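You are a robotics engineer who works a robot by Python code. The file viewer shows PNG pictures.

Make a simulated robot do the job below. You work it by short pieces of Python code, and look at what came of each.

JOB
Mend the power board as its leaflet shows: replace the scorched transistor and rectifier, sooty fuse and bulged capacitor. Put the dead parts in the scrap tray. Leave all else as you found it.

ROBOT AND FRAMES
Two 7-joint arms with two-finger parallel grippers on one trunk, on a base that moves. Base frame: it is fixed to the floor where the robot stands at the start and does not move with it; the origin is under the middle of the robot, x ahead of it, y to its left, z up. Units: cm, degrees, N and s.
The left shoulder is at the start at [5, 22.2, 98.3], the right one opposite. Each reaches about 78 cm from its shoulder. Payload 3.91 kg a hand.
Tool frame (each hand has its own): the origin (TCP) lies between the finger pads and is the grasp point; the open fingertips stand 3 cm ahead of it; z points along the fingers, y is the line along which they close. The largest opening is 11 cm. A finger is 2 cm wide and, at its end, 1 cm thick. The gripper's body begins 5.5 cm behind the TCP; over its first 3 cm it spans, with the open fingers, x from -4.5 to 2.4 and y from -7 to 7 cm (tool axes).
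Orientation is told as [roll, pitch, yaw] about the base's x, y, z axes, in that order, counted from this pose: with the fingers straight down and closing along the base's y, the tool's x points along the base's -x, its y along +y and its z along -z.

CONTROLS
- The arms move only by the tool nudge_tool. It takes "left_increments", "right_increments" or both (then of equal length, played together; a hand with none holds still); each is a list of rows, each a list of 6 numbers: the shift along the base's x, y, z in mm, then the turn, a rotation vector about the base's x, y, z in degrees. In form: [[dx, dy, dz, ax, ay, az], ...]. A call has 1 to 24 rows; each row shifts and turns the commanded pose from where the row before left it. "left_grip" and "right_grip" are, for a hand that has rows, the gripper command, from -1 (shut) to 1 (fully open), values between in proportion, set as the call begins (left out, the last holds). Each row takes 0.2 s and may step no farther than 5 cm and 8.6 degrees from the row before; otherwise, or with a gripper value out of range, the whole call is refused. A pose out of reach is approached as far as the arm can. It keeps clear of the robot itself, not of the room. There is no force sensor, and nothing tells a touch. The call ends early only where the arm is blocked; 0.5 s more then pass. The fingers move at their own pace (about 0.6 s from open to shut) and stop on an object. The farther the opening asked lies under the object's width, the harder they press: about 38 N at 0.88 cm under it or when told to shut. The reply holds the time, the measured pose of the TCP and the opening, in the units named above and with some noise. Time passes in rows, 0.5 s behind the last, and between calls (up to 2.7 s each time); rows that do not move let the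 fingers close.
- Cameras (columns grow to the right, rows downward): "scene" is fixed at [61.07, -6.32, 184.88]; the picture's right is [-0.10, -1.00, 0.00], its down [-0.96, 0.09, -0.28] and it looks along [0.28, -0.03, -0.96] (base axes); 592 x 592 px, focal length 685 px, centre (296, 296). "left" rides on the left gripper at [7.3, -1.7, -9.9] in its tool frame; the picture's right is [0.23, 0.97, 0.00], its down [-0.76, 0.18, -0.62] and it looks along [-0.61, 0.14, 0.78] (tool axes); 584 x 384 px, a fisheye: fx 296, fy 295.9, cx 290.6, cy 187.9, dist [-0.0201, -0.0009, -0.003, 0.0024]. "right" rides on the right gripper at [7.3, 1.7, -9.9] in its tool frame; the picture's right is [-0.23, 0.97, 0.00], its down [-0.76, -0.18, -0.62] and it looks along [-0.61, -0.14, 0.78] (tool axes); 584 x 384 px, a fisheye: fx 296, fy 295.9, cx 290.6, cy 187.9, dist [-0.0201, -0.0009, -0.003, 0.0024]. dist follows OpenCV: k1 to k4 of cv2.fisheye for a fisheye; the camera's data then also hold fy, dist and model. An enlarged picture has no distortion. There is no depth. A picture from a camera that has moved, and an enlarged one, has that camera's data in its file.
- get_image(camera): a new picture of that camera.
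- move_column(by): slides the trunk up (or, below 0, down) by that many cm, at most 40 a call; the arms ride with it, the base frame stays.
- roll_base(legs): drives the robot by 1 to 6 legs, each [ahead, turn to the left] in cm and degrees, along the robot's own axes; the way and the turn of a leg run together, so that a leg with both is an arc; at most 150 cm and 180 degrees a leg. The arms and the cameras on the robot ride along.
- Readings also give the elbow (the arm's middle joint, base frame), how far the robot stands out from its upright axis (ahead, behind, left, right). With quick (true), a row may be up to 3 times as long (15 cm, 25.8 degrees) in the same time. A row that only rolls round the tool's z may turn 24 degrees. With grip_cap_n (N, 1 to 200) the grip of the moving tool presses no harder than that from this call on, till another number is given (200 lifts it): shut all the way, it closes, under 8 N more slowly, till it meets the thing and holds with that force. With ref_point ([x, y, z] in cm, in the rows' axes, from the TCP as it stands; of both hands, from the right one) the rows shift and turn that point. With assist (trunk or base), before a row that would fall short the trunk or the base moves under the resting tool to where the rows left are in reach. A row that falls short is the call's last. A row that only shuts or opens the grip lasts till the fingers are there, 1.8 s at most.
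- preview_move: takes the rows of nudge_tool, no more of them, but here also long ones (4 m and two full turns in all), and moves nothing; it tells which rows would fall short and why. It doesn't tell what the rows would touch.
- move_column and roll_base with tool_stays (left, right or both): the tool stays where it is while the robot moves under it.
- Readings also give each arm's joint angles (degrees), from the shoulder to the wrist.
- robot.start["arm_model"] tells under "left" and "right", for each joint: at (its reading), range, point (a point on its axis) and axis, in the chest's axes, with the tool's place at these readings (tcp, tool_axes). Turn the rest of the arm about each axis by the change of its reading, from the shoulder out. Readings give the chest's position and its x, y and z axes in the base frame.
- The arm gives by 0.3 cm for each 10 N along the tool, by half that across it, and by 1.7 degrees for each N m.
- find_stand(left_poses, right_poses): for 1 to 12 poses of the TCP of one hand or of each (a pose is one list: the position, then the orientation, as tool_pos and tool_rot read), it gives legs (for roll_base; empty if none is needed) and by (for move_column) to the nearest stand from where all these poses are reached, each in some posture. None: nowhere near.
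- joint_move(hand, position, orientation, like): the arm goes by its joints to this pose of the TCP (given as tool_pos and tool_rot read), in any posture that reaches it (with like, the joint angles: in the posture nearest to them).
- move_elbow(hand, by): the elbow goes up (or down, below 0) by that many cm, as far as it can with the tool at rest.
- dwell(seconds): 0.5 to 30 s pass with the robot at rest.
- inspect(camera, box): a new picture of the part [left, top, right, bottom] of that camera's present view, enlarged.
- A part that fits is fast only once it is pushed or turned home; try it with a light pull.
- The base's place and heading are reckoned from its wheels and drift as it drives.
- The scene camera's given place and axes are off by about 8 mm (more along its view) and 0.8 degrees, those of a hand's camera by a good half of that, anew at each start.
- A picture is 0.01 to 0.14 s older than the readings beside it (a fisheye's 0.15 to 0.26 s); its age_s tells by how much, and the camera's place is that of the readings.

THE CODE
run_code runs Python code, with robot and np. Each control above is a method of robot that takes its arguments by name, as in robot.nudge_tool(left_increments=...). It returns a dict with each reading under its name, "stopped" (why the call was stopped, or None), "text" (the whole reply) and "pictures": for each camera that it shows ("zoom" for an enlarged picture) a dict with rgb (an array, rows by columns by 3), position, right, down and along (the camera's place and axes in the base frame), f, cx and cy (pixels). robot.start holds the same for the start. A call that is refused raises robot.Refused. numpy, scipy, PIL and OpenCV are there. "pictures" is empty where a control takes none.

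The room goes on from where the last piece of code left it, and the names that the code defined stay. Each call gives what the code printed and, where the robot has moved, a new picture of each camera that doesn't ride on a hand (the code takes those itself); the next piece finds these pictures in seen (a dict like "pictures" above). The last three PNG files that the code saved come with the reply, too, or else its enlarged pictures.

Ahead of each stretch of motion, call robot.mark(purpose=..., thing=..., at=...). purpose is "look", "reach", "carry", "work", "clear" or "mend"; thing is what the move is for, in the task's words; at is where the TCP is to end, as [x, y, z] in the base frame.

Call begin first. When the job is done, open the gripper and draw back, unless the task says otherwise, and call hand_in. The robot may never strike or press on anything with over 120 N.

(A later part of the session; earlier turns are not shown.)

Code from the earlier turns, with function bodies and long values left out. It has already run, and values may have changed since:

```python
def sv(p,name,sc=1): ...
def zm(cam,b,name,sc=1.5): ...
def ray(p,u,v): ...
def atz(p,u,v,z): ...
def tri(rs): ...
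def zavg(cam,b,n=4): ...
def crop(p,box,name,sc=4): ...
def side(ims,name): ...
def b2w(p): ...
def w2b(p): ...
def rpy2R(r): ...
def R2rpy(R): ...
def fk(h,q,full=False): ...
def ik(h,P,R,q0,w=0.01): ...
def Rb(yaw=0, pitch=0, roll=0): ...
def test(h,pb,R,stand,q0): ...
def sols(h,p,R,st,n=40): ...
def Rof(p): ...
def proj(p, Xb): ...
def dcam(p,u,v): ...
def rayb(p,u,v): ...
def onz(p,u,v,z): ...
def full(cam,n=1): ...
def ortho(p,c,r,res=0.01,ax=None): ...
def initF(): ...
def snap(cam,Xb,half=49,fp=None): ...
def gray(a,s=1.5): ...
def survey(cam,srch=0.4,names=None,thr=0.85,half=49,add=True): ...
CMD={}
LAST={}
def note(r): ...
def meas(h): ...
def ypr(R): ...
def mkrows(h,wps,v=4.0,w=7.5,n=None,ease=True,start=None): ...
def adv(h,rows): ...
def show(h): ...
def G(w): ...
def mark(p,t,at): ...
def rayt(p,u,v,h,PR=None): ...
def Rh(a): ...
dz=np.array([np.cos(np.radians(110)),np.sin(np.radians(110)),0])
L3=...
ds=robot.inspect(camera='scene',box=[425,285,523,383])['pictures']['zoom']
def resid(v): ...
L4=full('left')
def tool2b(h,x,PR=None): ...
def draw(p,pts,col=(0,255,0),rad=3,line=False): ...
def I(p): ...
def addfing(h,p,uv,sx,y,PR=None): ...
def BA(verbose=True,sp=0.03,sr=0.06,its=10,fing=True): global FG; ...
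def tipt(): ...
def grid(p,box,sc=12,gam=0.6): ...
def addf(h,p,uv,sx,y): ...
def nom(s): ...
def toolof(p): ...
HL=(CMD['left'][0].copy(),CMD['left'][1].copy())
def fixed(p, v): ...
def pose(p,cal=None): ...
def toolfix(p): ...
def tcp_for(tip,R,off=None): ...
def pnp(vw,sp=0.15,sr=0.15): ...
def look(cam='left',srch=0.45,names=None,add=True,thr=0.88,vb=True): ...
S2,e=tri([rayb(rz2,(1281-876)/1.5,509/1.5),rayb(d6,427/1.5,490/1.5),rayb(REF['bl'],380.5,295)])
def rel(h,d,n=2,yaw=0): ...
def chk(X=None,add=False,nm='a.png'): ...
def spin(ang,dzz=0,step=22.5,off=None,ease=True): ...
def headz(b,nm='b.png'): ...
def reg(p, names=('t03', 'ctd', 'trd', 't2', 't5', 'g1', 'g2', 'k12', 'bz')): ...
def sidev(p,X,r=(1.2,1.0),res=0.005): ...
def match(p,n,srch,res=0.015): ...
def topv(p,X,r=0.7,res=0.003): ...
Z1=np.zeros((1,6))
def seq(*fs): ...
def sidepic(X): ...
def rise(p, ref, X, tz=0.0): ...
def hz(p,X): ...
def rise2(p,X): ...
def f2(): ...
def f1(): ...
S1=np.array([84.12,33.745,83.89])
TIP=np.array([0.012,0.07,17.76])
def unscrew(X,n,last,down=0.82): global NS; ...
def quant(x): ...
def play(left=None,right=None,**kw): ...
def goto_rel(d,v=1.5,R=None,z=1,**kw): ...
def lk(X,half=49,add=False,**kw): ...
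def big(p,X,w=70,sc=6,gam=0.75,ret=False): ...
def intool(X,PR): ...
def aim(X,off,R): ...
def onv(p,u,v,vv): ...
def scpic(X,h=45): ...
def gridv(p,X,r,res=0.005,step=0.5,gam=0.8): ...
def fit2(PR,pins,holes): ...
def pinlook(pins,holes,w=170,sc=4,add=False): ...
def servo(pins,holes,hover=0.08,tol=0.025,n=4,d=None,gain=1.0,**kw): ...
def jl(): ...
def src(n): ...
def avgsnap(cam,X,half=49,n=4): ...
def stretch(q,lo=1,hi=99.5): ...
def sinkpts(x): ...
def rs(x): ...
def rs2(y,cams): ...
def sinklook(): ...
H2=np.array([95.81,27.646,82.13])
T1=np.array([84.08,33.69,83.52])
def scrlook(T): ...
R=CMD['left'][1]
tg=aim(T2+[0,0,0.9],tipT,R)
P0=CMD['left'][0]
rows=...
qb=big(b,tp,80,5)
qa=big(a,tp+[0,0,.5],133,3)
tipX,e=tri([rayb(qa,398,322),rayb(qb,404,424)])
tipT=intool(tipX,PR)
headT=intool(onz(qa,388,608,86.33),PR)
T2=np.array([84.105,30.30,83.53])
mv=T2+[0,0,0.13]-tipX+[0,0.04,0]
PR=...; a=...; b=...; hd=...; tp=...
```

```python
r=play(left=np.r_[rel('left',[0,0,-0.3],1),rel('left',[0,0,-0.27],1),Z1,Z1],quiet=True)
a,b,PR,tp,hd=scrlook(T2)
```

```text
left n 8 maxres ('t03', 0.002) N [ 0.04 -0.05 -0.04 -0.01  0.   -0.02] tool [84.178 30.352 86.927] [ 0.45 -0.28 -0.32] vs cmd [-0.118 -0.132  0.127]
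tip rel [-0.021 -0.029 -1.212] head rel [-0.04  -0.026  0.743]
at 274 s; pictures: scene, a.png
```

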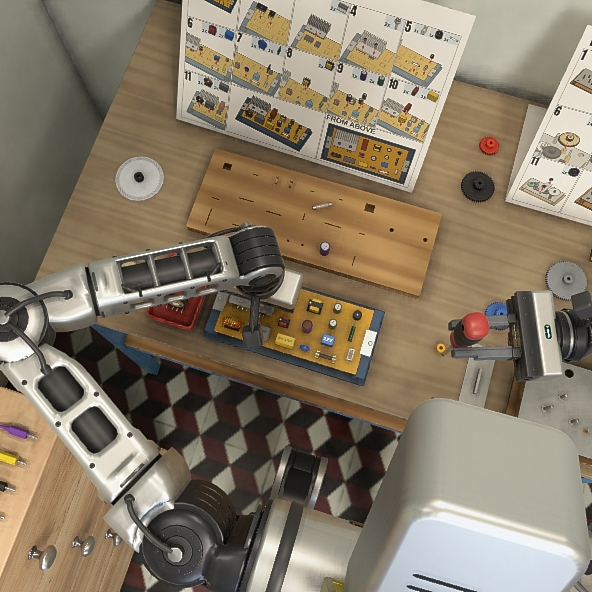

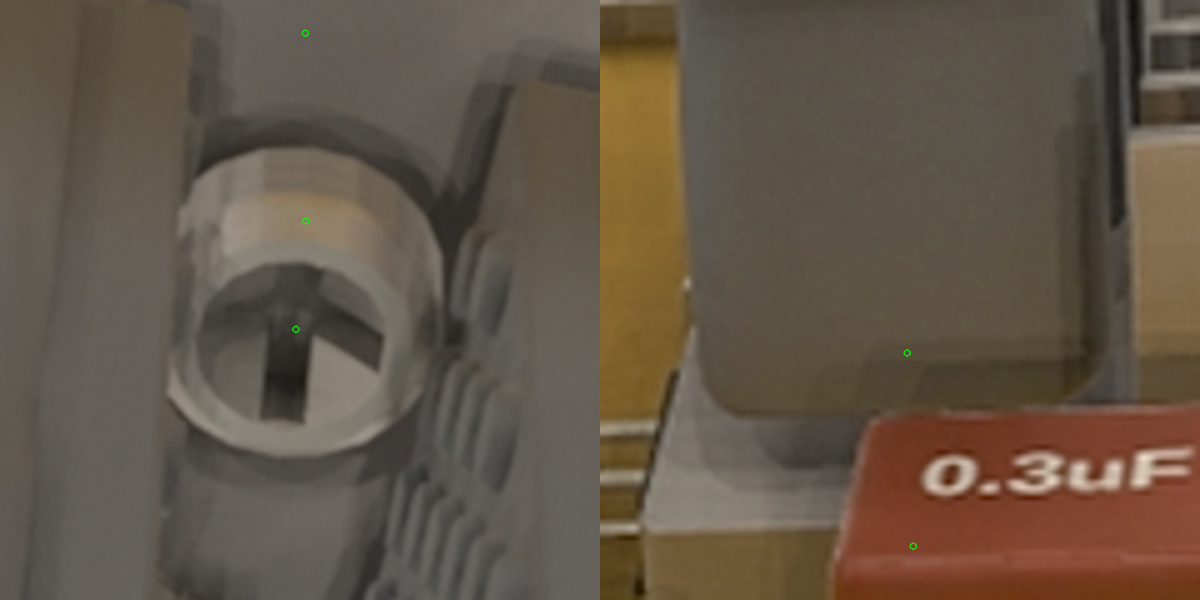

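```python
mark('clear','heat sink screw',[84.2,30.4,89.8])
P0=CMD['left'][0]
r=play(left=np.r_[Z1,Z1,mkrows('left',[(P0+[0,0,1.2],None),(P0+[0,0,2.9],None)],v=1.5),Z1,Z1],lg=G(1.35))
vw,a,PR=lk((T1+T2)/2+[0,0,.5],49)
b=reg(avgsnap('right',T2+[0,-2,.5],49,3))
qa=big(a,(T1+T2)/2+[0,0,.7],200,2);qb=big(b,(T1+T2)/2+[0,0,.5],80,5)
side([I(qa),I(qb)],'a.png');print(rise2(b,S1),rise2(b,S2))
print('HL',HL[0] if isinstance(HL,tuple) else HL, ypr(HL[1]) if isinstance(HL,tuple) else '', 'dz',dz,'TIP',TIP)
I(snap('scene',np.array([84,2.7,104]),49)).save('b.png')
side([I(L3),I(L4)],'c.png')
```

```text
left t 275.4 pos [84.22 30.39 89.97] err [-0.08 -0.09  0.27] ypr [ 0.4 -0.3 -0.4] rerr [-0.2 -0.2 -0.2] w 1.3 q [ 114.   62. -113.  121.   99.  -83.   55.] el [ 66.  53. 112.]
left n 9 maxres ('t5', 0.004) N [ 0.01 -0.12  0.05 -0.07  0.06 -0.02] tool [84.075 30.377 89.928] [ 0.45 -0.3  -0.32] vs cmd [-0.221 -0.107  0.228]
(0.285, -0.045, 0.84) (0.32, 0.01, 0.92)
HL [ 84.055   2.743 104.   ] [-70.   -0.8   0. ] dz [-0.342  0.94   0.   ] TIP [ 0.012  0.07  17.76 ]
at 275 s; pictures: scene, a.png, b.png, c.png
```

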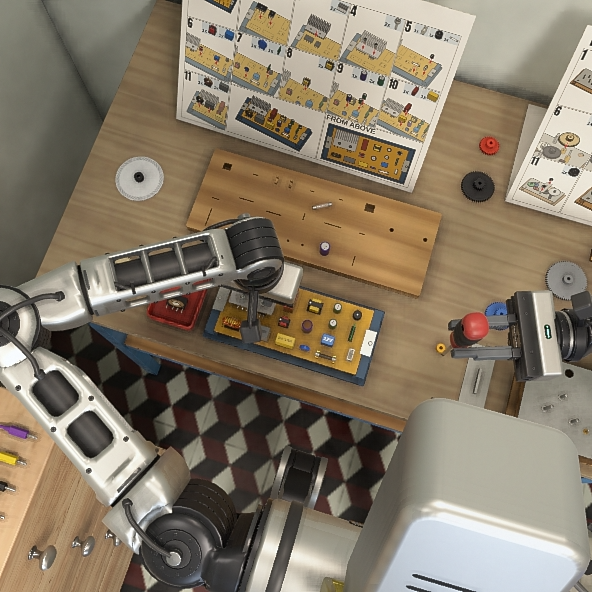

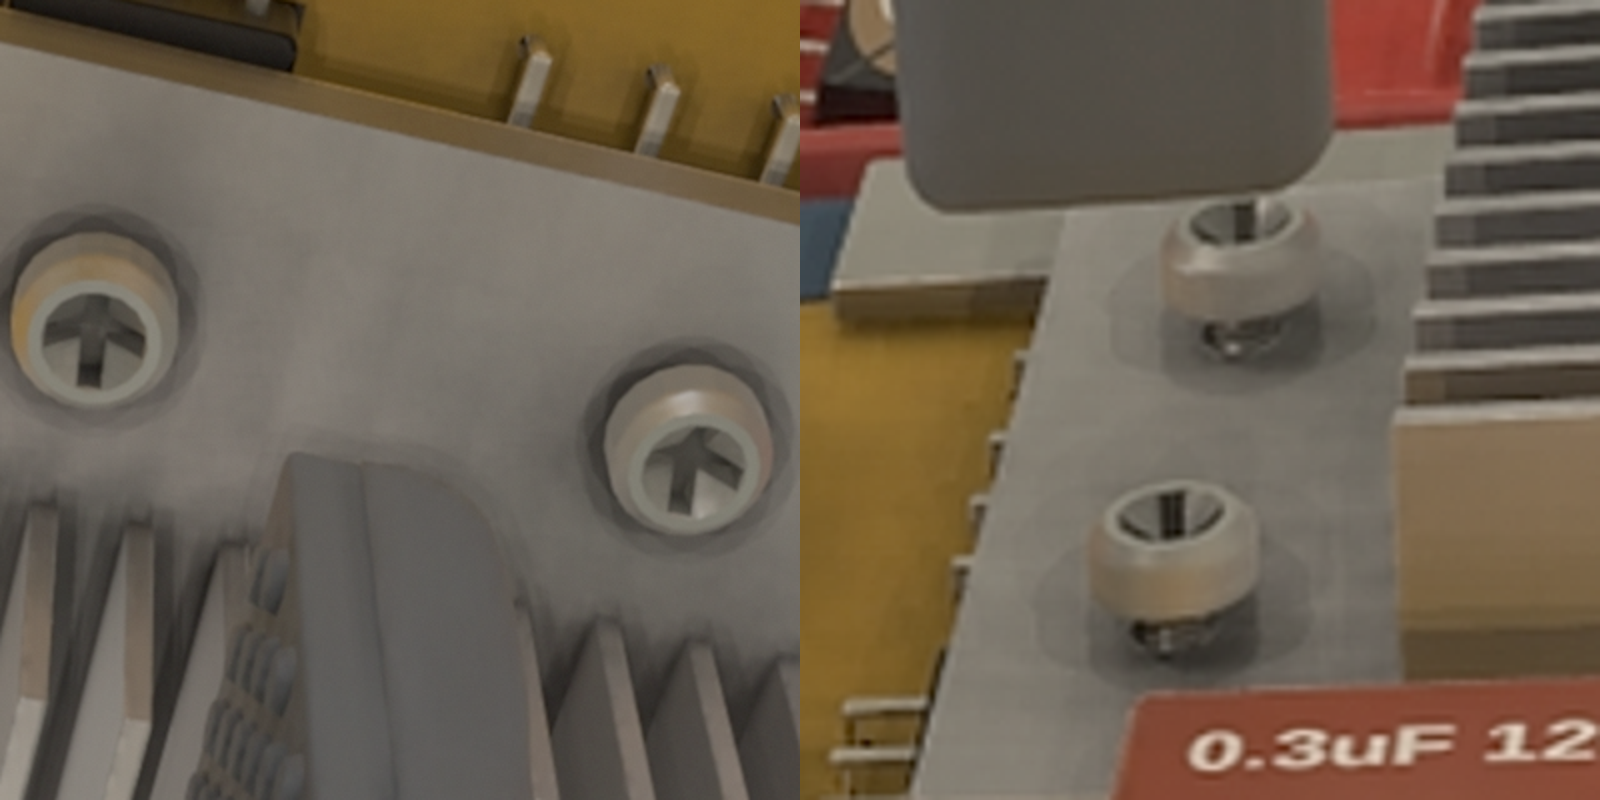

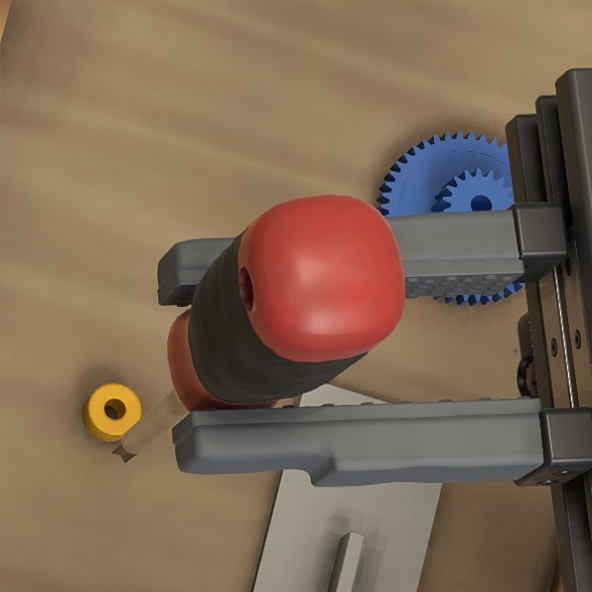

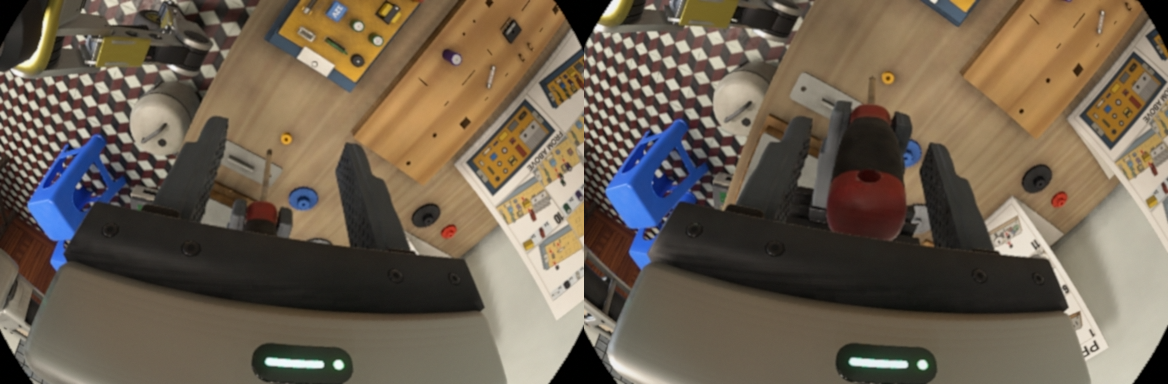

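```python
S1n=tri([rayb(qa,700,474),rayb(qb,440,218)]);S2n=tri([rayb(qa,95,341),rayb(qb,371,514)]);print(S1n,S2n)
S1n=S1n[0];S2n=S2n[0]
side([gridv(a,S1n,0.6,0.002),gridv(a,S2n,0.6,0.002)],'c.png')
dnow=snap('scene',np.array([84,2.7,104]),49)
mark('reach','screwdriver',HL[0])
rows=mkrows('left',[([83.6,26,95],Rb(-15)),([81.5,14,103.3],Rb(-60,-0.8)),(HL[0]+7.5*dz,HL[1]),(HL[0]+3.5*dz,HL[1])],v=4.0,w=8.2)
pv=robot.preview_move(left_increments=rows.tolist());print(len(rows),pv['text'][:300])
r=play(left=np.r_[rows,Z1,Z1],lg=G(6.0))
l=full('left');side([I(l).resize((876,576)),I(L4).resize((876,576))],'a.png');side([I(dnow),I(ds)],'b.png')
print(toolfix(L4)[0],toolfix(l)[0])
```

```text
(array([84.105, 33.721, 84.265]), [0.004609368687974475, 0.004609368687992958]) (array([84.126, 30.282, 84.265]), [0.003858232645122049, 0.0038582326451441513])
11 every row is in reach
left t 278.1 pos [ 82.68   5.9  104.21] err [-0.18 -0.12  0.21] ypr [-70.2  -0.8   0.1] rerr [-0.  -0.1 -0.2] w 5.98 q [120.  17. -91. 100. 120. -92.  12.] el [ 77.  34. 121.]
[ 83.9     2.956 103.938] [ 82.762   6.002 104.095]
at 278 s; pictures: scene, c.png, a.png, b.png
```

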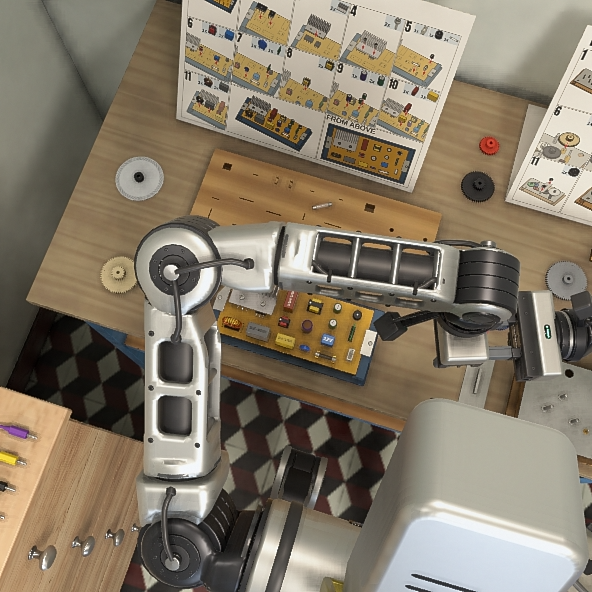

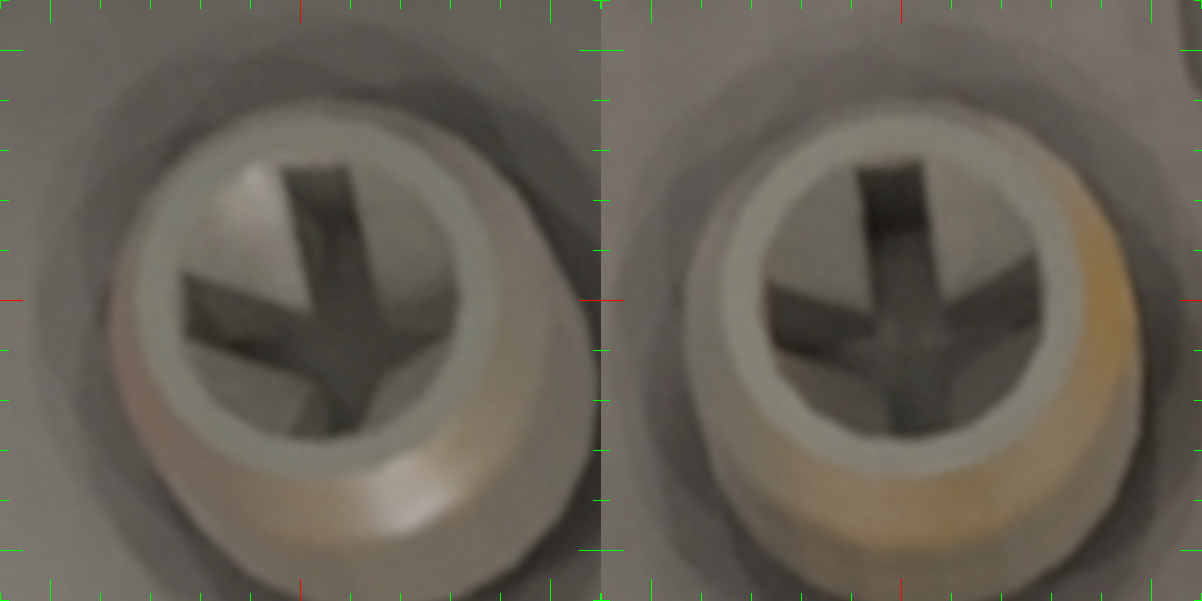

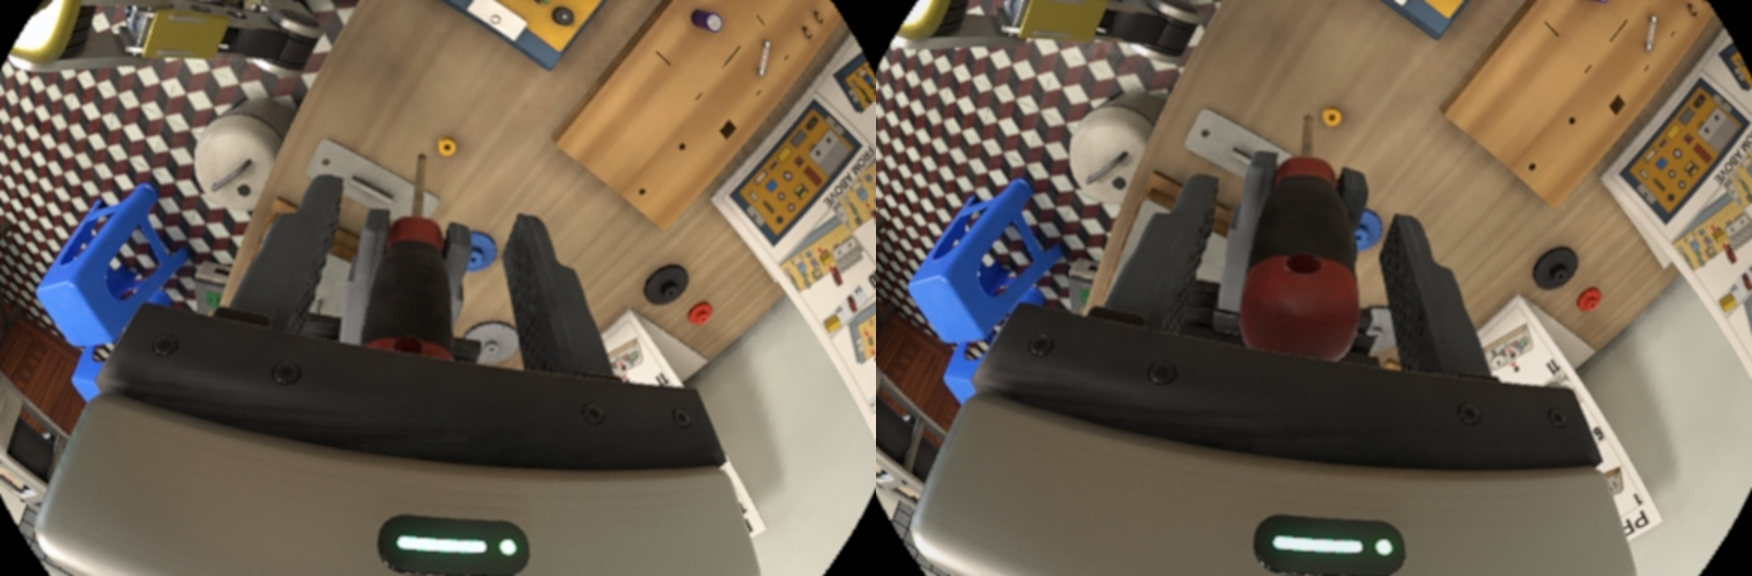

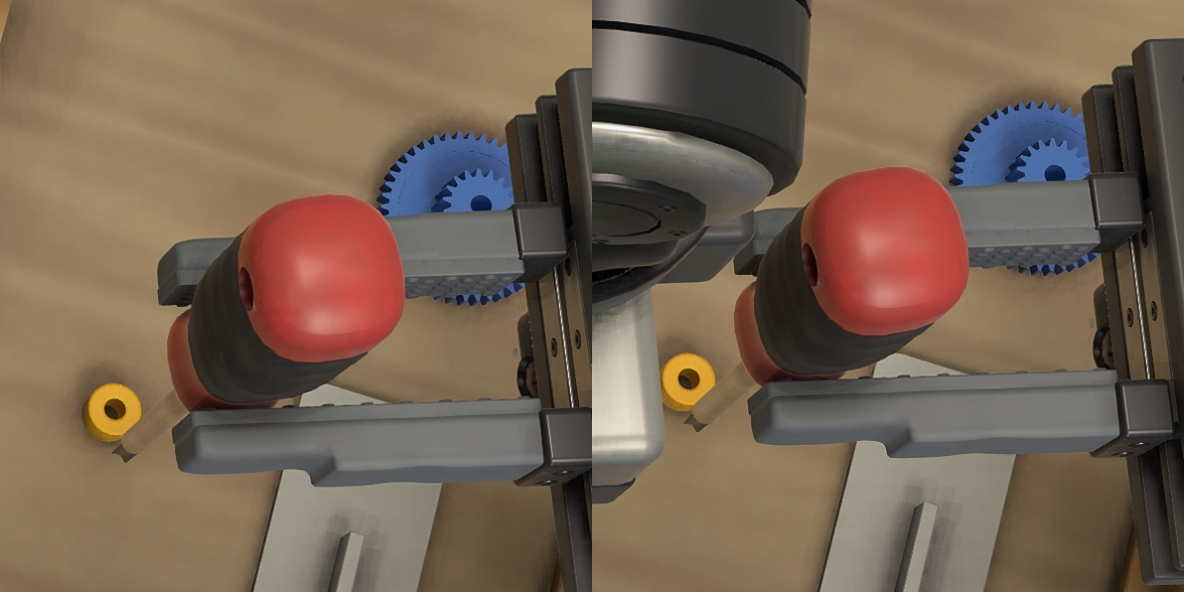

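```python
HL2=(HL[0]-0.13*dz+[0.03,0.05,-0.05],Rb(-70,-0.35))
r=play(left=np.r_[mkrows('left',[HL2],v=1.6),Z1],lg=G(5.0))
l4=full('left')
r=play(left=np.r_[Z1,Z1,Z1],lg=-1,grip_cap_n=200)
print(LAST['left_gripper_width'])
assert 2.8<LAST['left_gripper_width']<3.9
r=play(right=np.r_[Z1,Z1,Z1],rg=1)
l5=full('left');side([I(l4),I(l5)],'a.png');sv(full('right'),'b.png',2)
```

```text
left t 279.7 pos [ 83.93   2.46 104.1 ] err [-0.2  -0.21  0.15] ypr [-70.3  -0.5  -0.1] rerr [-0.2  0.1 -0.3] w 5.05 q [120.  10. -92.  92. 119. -92.  10.] el [ 78.  31. 121.]
left t 280.7 pos [ 84.05   2.71 104.15] err [-0.08  0.04  0.2 ] ypr [-70.3  -0.4   0.1] rerr [-0.  -0.1 -0.3] w 3.24 q [120.  10. -92.  92. 119. -92.  10.] el [ 78.  31. 121.]
3.24
code19:78: UserWarning: Gimbal lock detected. Setting third angle to zero since it is not possible to uniquely determine all angles.
  for h in R: show(h)
right t 282.1 pos [84.73  1.07 97.92] err [ 0.01  0.04 -0.08] ypr [ 0. 90. 70.] rerr [ 0. -0.  0.] w 10.97 q [  88.   50. -103.  103.    4.   57. -106.] el [ 73. -38. 105.]
at 282 s; pictures: scene, a.png, b.png
```

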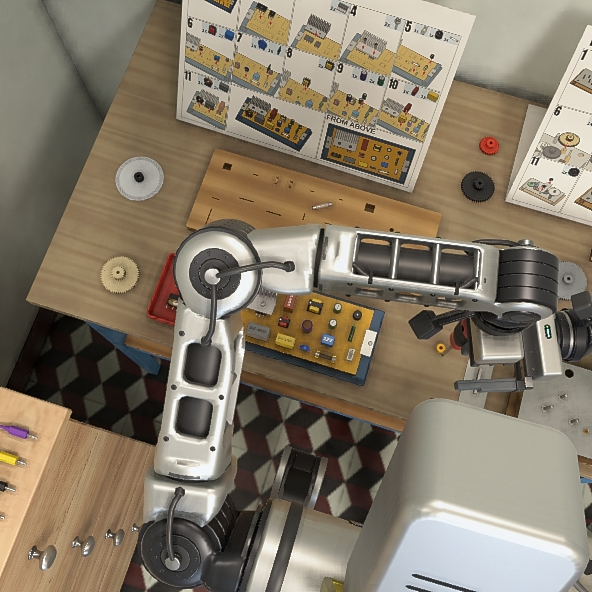

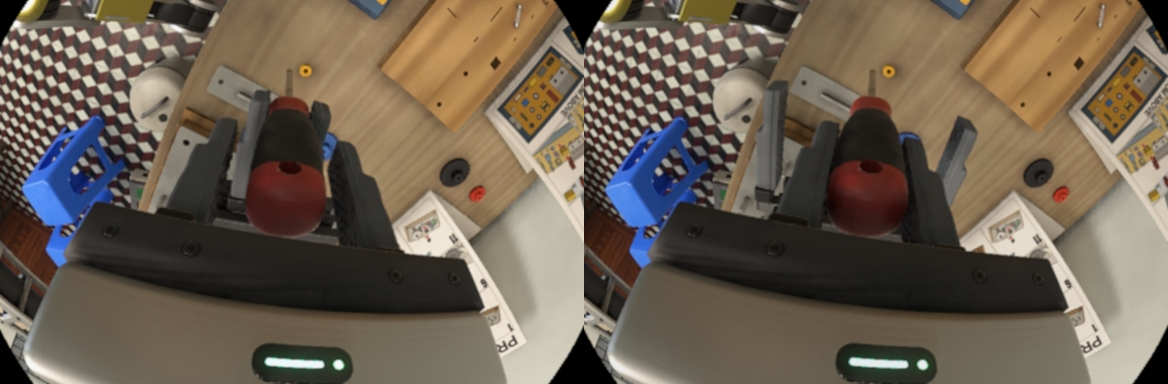

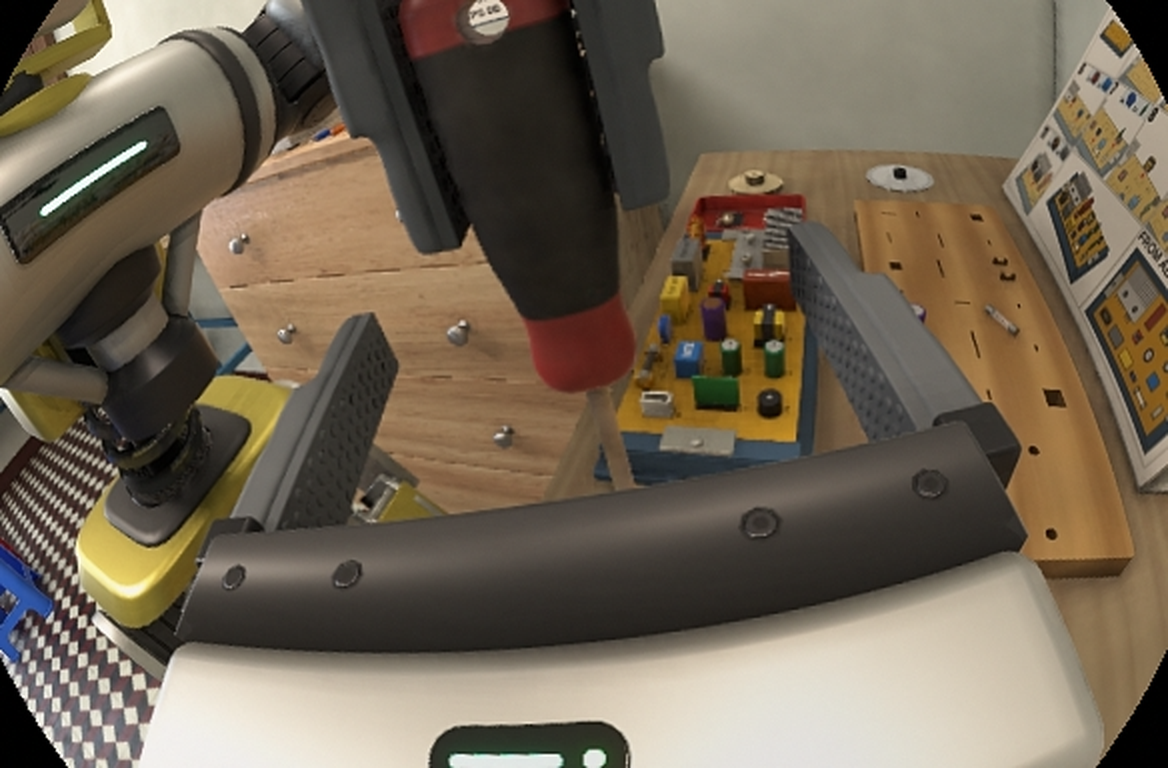

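```python
HLgrip=CMD['left']
S1n=np.array([84.11,33.69,84.265]);S2n=np.array([84.128,30.282,84.265])
R=Rb(3.5)
OFF=np.array([-0.1,-0.1,0.18])
tg=aim(S2n+[0,0,0.9],TIP,R);print(tg)
mark('carry','screwdriver',tg)
P0=CMD['left'][0]
rows=mkrows('left',[(P0+4*dz+[0,0,0.4],Rb(-66)),([82.6,15,105.2],Rb(-42)),([83.8,27,104.9],Rb(-6)),(tg+[0,-0.3,0.8],R),(tg,R)],v=3.4,w=8.2)
pv=robot.preview_move(left_increments=rows.tolist());print(len(rows),pv['text'][:300])
r=play(left=np.r_[rows,Z1,Z1])
vw,a,PR=lk(S2n+[0,0,.6],40)
tp=tool2b('left',TIP,PR);print(tp)
b=reg(avgsnap('right',S2n+[0,-2,0],49,3));print(b['nobs'])
qa=big(a,tp,100,4);qb=big(b,tp,80,5)
I(draw(qa,[tp,S2n])).save('a.png');I(draw(qb,[tp,S2n])).save('b.png')
```

```text
[ 84.244  30.313 102.745]
11 every row is in reach
left t 284.8 pos [ 84.06  30.22 103.06] err [-0.18 -0.09  0.31] ypr [ 3.6 -0.2  0. ] rerr [ 0.  -0.2  0.1] w 3.24 q [ 130.   58. -108.  113.  115.  -98.   56.] el [ 65.  52. 117.]
left n 11 maxres ('trd', 0.01) N [ 0.12  0.12  0.12  0.28 -0.26  0.1 ] tool [ 84.002  30.137 103.017] [ 3.29 -0.01 -0.08] vs cmd [-0.239 -0.171  0.267]
[83.991 30.182 85.257]
8
at 285 s; pictures: scene, a.png, b.png
```

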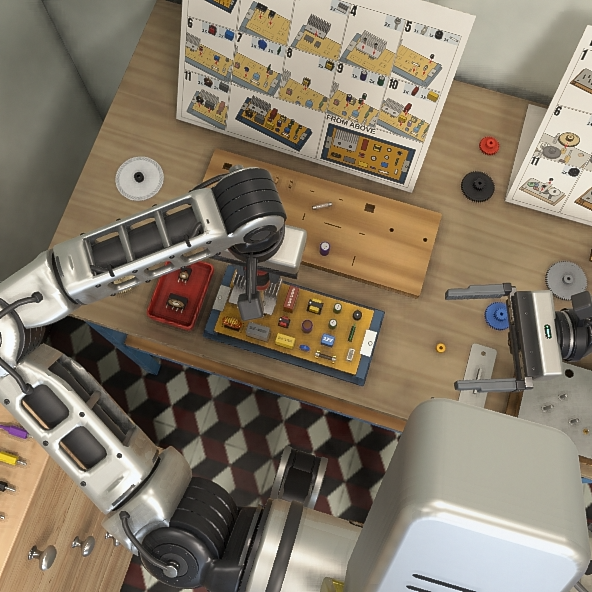

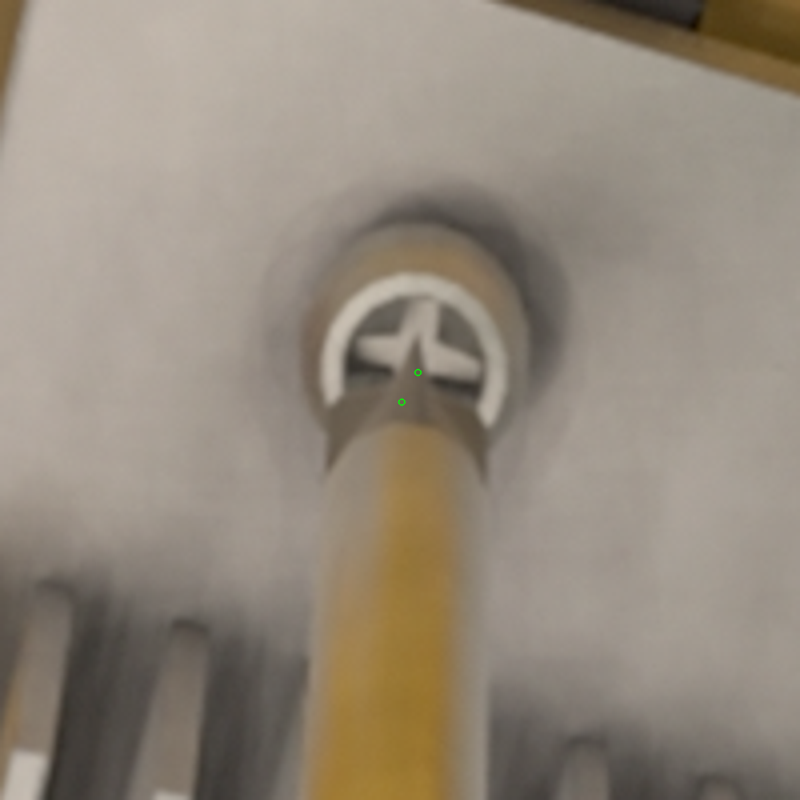

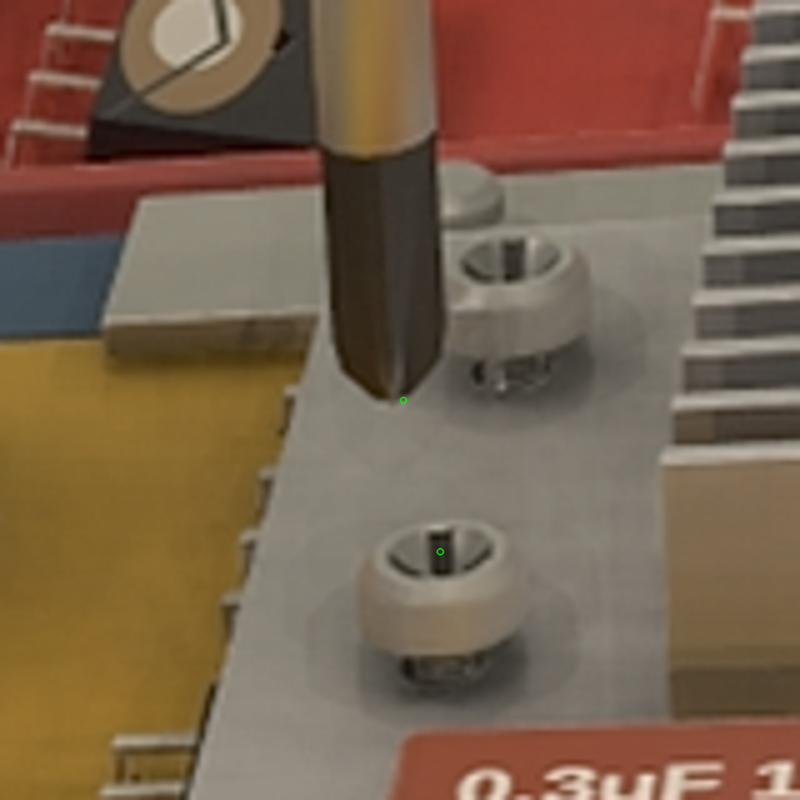

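```python
tipX,e=tri([rayb(qa,410,392),rayb(qb,392,401)]);print(tipX,e)
scX,e=tri([rayb(qa,415,363),rayb(qb,441,550)]);print(scX,e)
TIPold=TIP.copy();TIP=intool(tipX,PR);print(TIP)
mv=scX+[0,0,0.08]-tipX
r=play(left=np.r_[rel('left',mv*[1,1,.7],1),rel('left',mv*[0,0,.3],1),Z1,Z1],quiet=True)
def drvlook(X,nm='a.png'):
    vw,a,PR=lk(X+[0,0,.3],40);tp=tool2b('left',TIP,PR);print('tip rel',tp-X)
    b=reg(snap('right',X+[0,-2,0],49))
    side([I(draw(big(a,X,75,4),[tp,X])),I(draw(big(b,X,60,5),[tp,X]))],nm);return a,b,PR,tp
a,b,PR,tp=drvlook(scX)
```

```text
[83.938 30.199 85.252] [0.010414206456957875, 0.010414206456962232]
[84.114 30.266 84.276] [0.020493691914580007, 0.020493691914587633]
[ 0.064  0.09  17.765]
left n 11 maxres ('g1', 0.006) N [ 0.03 -0.03  0.06 -0.03  0.01 -0.05] tool [ 84.353  30.199 102.029] [ 3.49 -0.21 -0.01] vs cmd [-0.067 -0.174  0.179]
tip rel [ 0.233  0.021 -0.013]
at 286 s; pictures: scene, a.png
```

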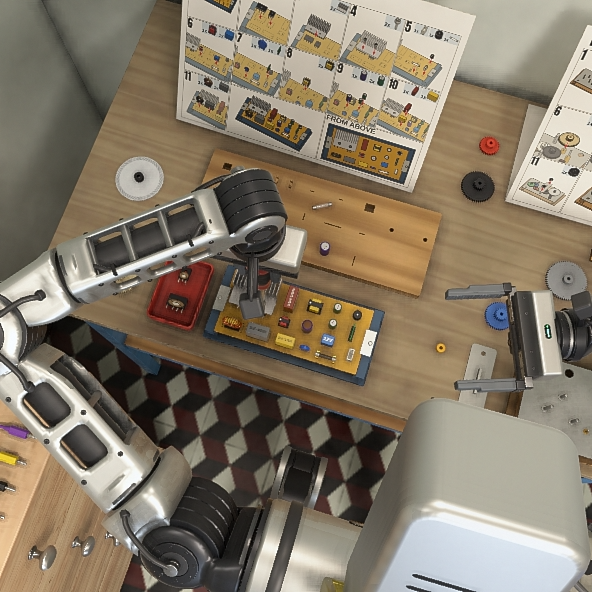

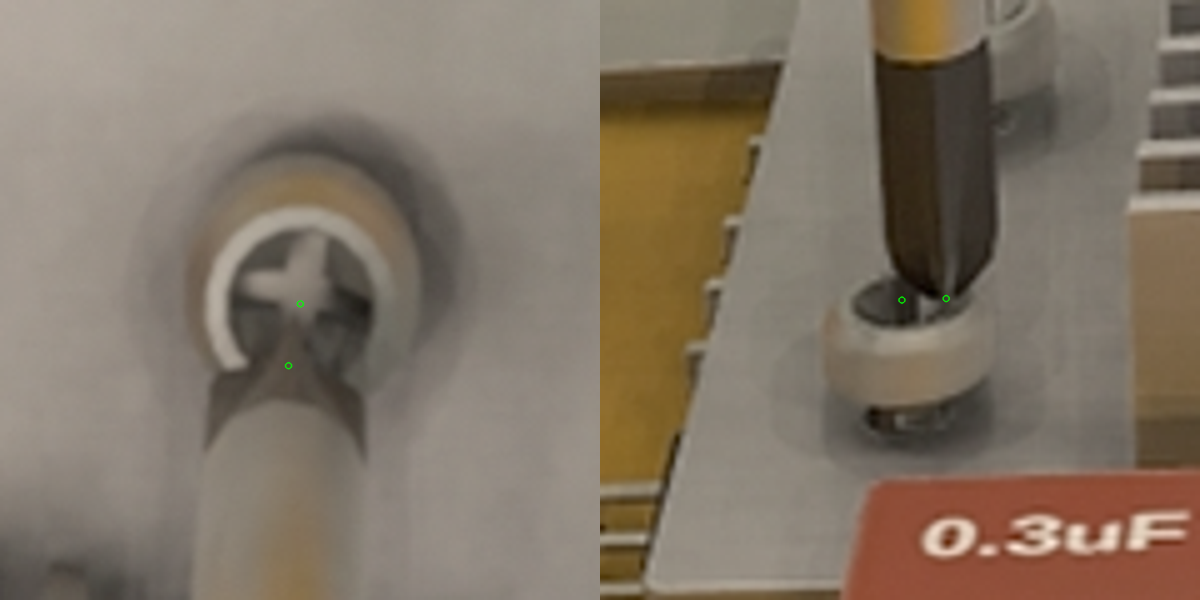

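```python
mark('work','heat sink screw',[84.18,30.2,101.75])
r=play(left=np.r_[rel('left',[-0.16,0,0.0],1),Z1,Z1],quiet=True)
a,b,PR,tp=drvlook(scX,'b.png')
if np.hypot(*(tp-scX)[:2])<0.1:
    r=play(left=np.r_[rel('left',[0,0,-0.42],1),Z1,Z1],quiet=True)
    a,b,PR,tp=drvlook(scX)
```

```text
left n 11 maxres ('g2', 0.004) N [-0.05 -0.01  0.05 -0.03 -0.06  0.07] tool [ 84.184  30.209 102.073] [ 3.46 -0.18  0.02] vs cmd [-0.074 -0.161  0.223]
tip rel [0.055 0.038 0.031]
left n 11 maxres ('t03', 0.005) N [ 0.    0.01  0.01 -0.02 -0.    0.04] tool [ 84.119  30.211 101.724] [ 3.5  -0.28 -0.06] vs cmd [-0.139 -0.159  0.294]
tip rel [ 0.024  0.016 -0.318]
at 287 s; pictures: scene, b.png, a.png
```

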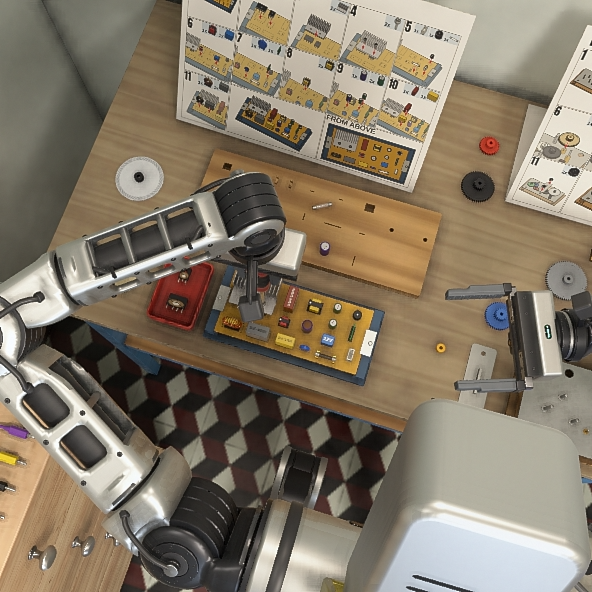

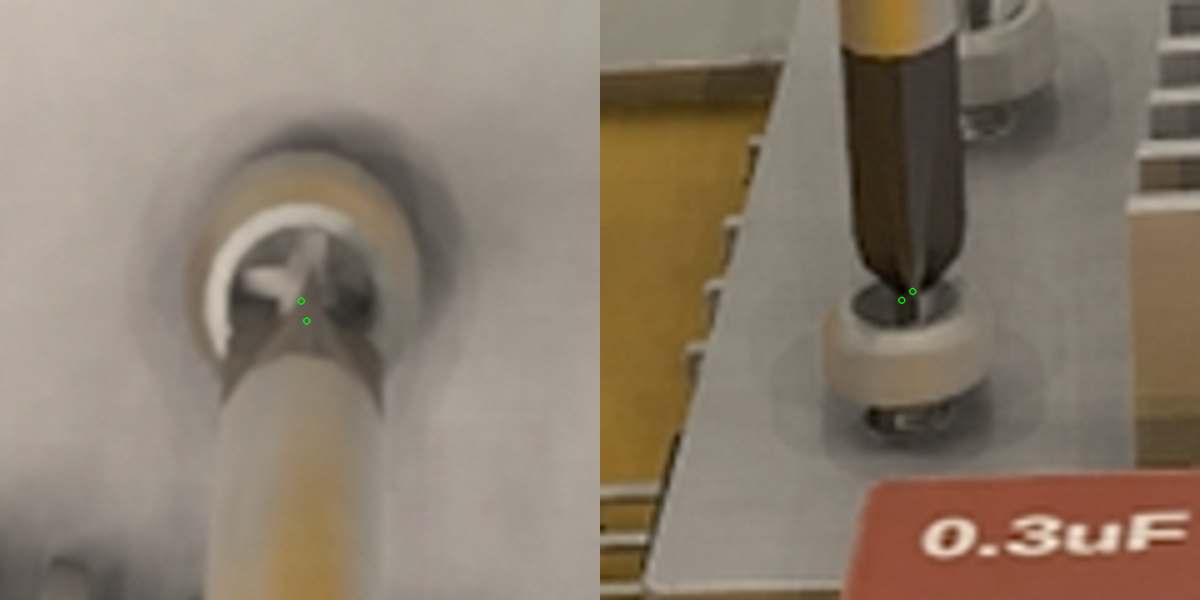

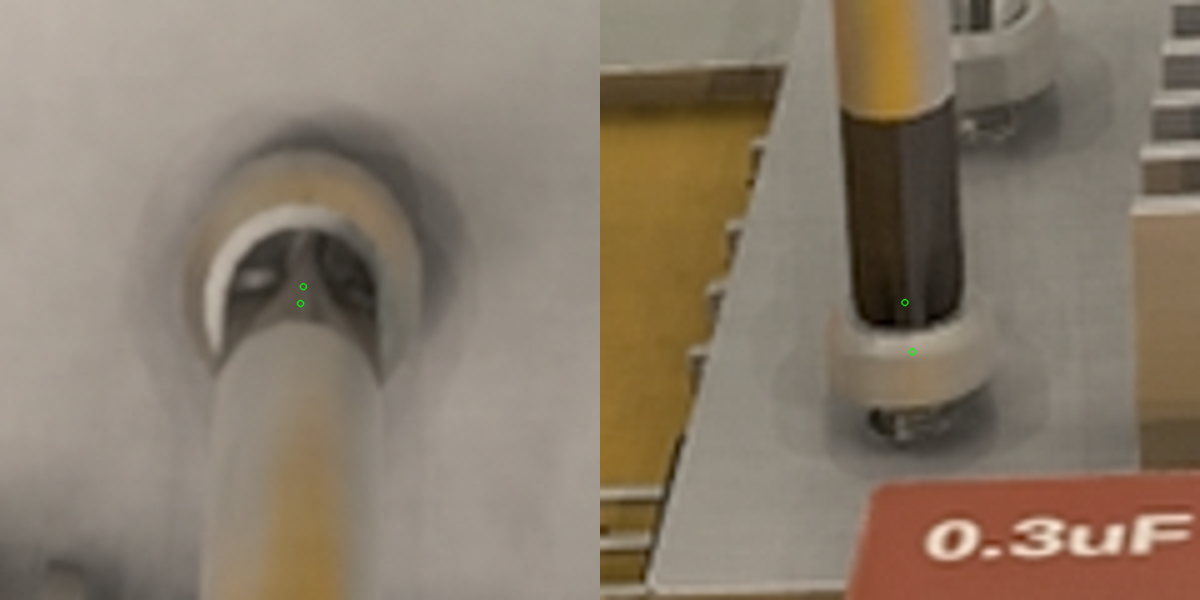

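```python
p=sidepic(S2);print('before',rise2(p,S2));im0=sidev(p,S2+[0,0,.3])
r=play(left=seq(lambda:rel('left',[0,0,-0.12],1),lambda:spin(-183.5,0),lambda:Z1))
p=sidepic(S2);print('after',rise2(p,S2));side([im0,sidev(p,S2+[0,0,.3])],'b.png')
a,b,PR,tp=drvlook(scX)
```

```text
before (0.305, -0.01, 0.94)
left t 289.7 pos [ 83.99  30.4  101.69] err [-0.12 -0.15  0.38] ypr [180.    0.1  -0.2] rerr [ 0.2 -0.1  0. ] w 3.24 q [ 116.   60.  -93.  114.  110. -103. -125.] el [ 66.  52. 113.]
after (0.275, -0.005, 0.96)
left n 1 maxres ('ctd', 0.375) N [0. 0. 0. 0. 0. 0.] tool [ 83.965  30.402 101.566] [-179.97   -0.03   -0.26] vs cmd [-0.139 -0.152  0.256]
tip rel [-0.094  0.128 -0.476]
at 290 s; pictures: scene, b.png, a.png
```

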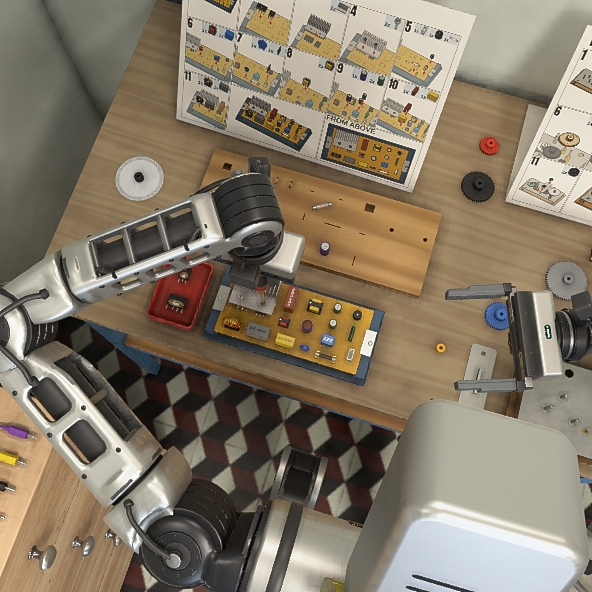

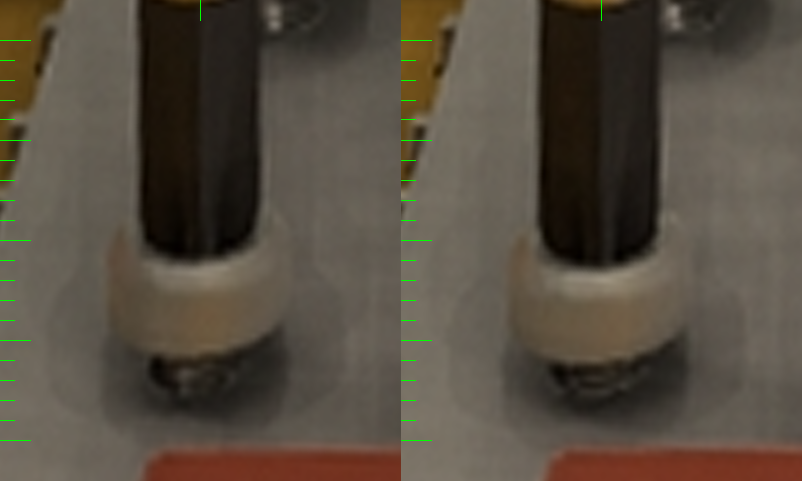

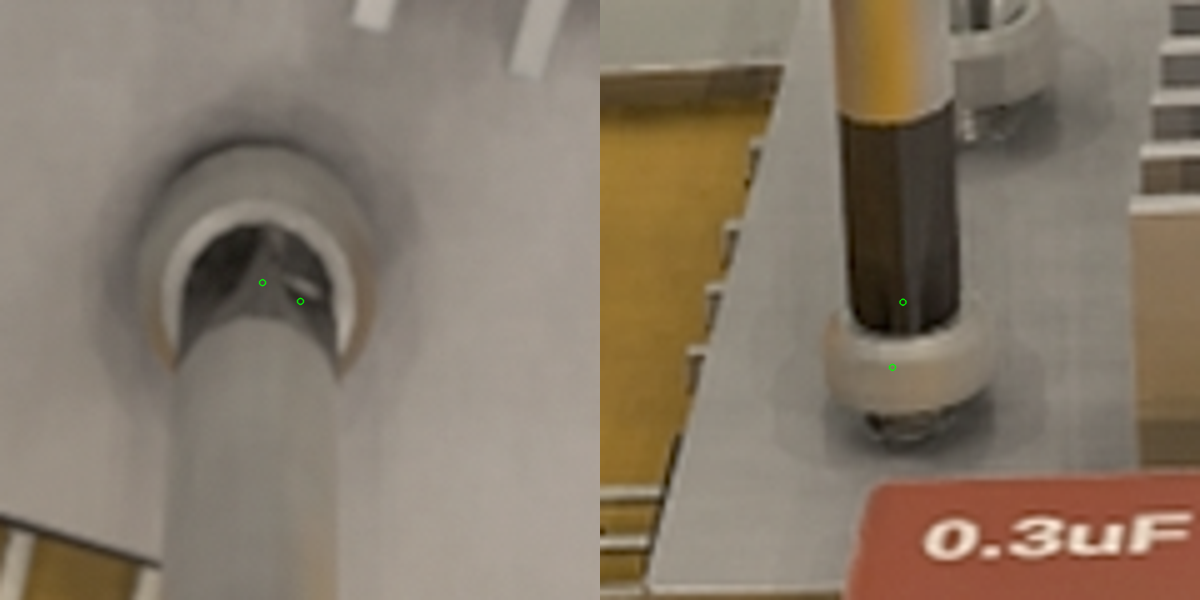

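```python
def tighten(X,n,last,extra=0.05):
    ims=[]
    for i in range(n):
        r=play(left=seq(lambda:rel('left',[0,0,0.82],1),lambda:spin(270,0,step=23.9),lambda:Z1),quiet=True)
        if r['stopped']: break
        p=sidepic(X);h=rise2(p,X);e0=(meas('left')[0]-CMD['left'][0]).round(2);print('lifted',h,e0);ims.append(sidev(p,X+[0,0,.3]))
        if abs(h[0]-last)>0.05 or h[2]<0.5: print('changed');break
        r=play(left=seq(lambda:rel('left',[0,0,-0.82-extra],2),lambda:Z1,lambda:spin(-270,0),lambda:Z1),quiet=True)
        if r['stopped']: break
        p=sidepic(X);h=rise2(p,X);print('turned',h,(meas('left')[0]-CMD['left'][0]).round(2),ypr(meas('left')[1]).round(1));ims.append(sidev(p,X+[0,0,.3]))
        if last-h[0]<0.03 or h[2]<0.5: print('no sink');last=h[0];break
        last=h[0]
    side(ims[-4:],'a.png');return last
last=tighten(S2,1,0.275)
```

```text
lifted (0.285, 0.0, 0.97) [-0.01 -0.13  0.18]
turned (0.22, -0.005, 0.96) [-0.14 -0.16  0.47] [180.    0.1  -0.1]
at 297 s; pictures: scene, a.png
```

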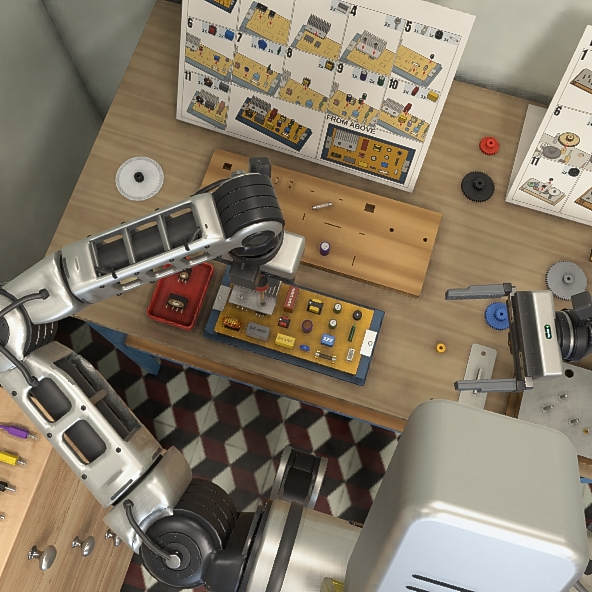

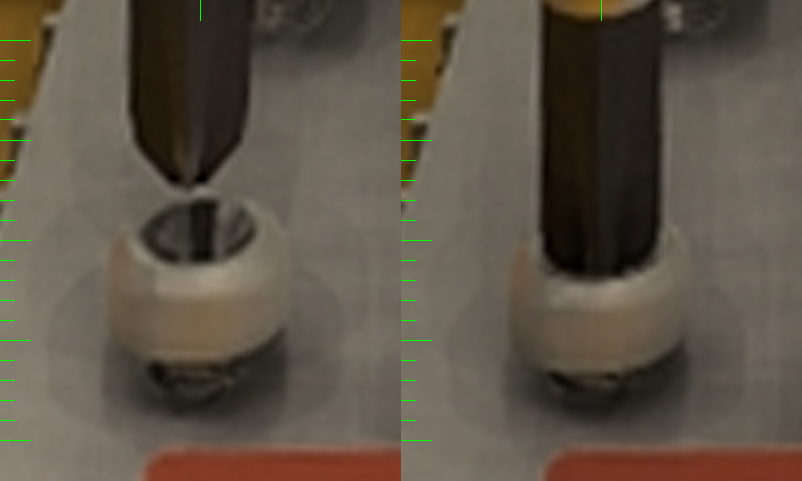

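```python
last=tighten(S2,3,last);print(last)
```

```text
lifted (0.23, 0.0, 0.98) [-0.05 -0.28  0.19]
turned (0.17, -0.005, 0.98) [-0.2  -0.07  0.35] [179.7   0.3  -0.2]
lifted (0.18, -0.005, 0.99) [ 0.01 -0.14  0.22]
turned (0.115, -0.005, 0.98) [-0.28 -0.19  0.45] [179.9   0.2  -0.2]
lifted (0.125, -0.005, 0.99) [-0.11 -0.18  0.26]
turned (0.065, -0.005, 0.96) [-0.08 -0.27  0.4 ] [179.9   0.2  -0.3]
0.065
at 318 s; pictures: scene, a.png
```

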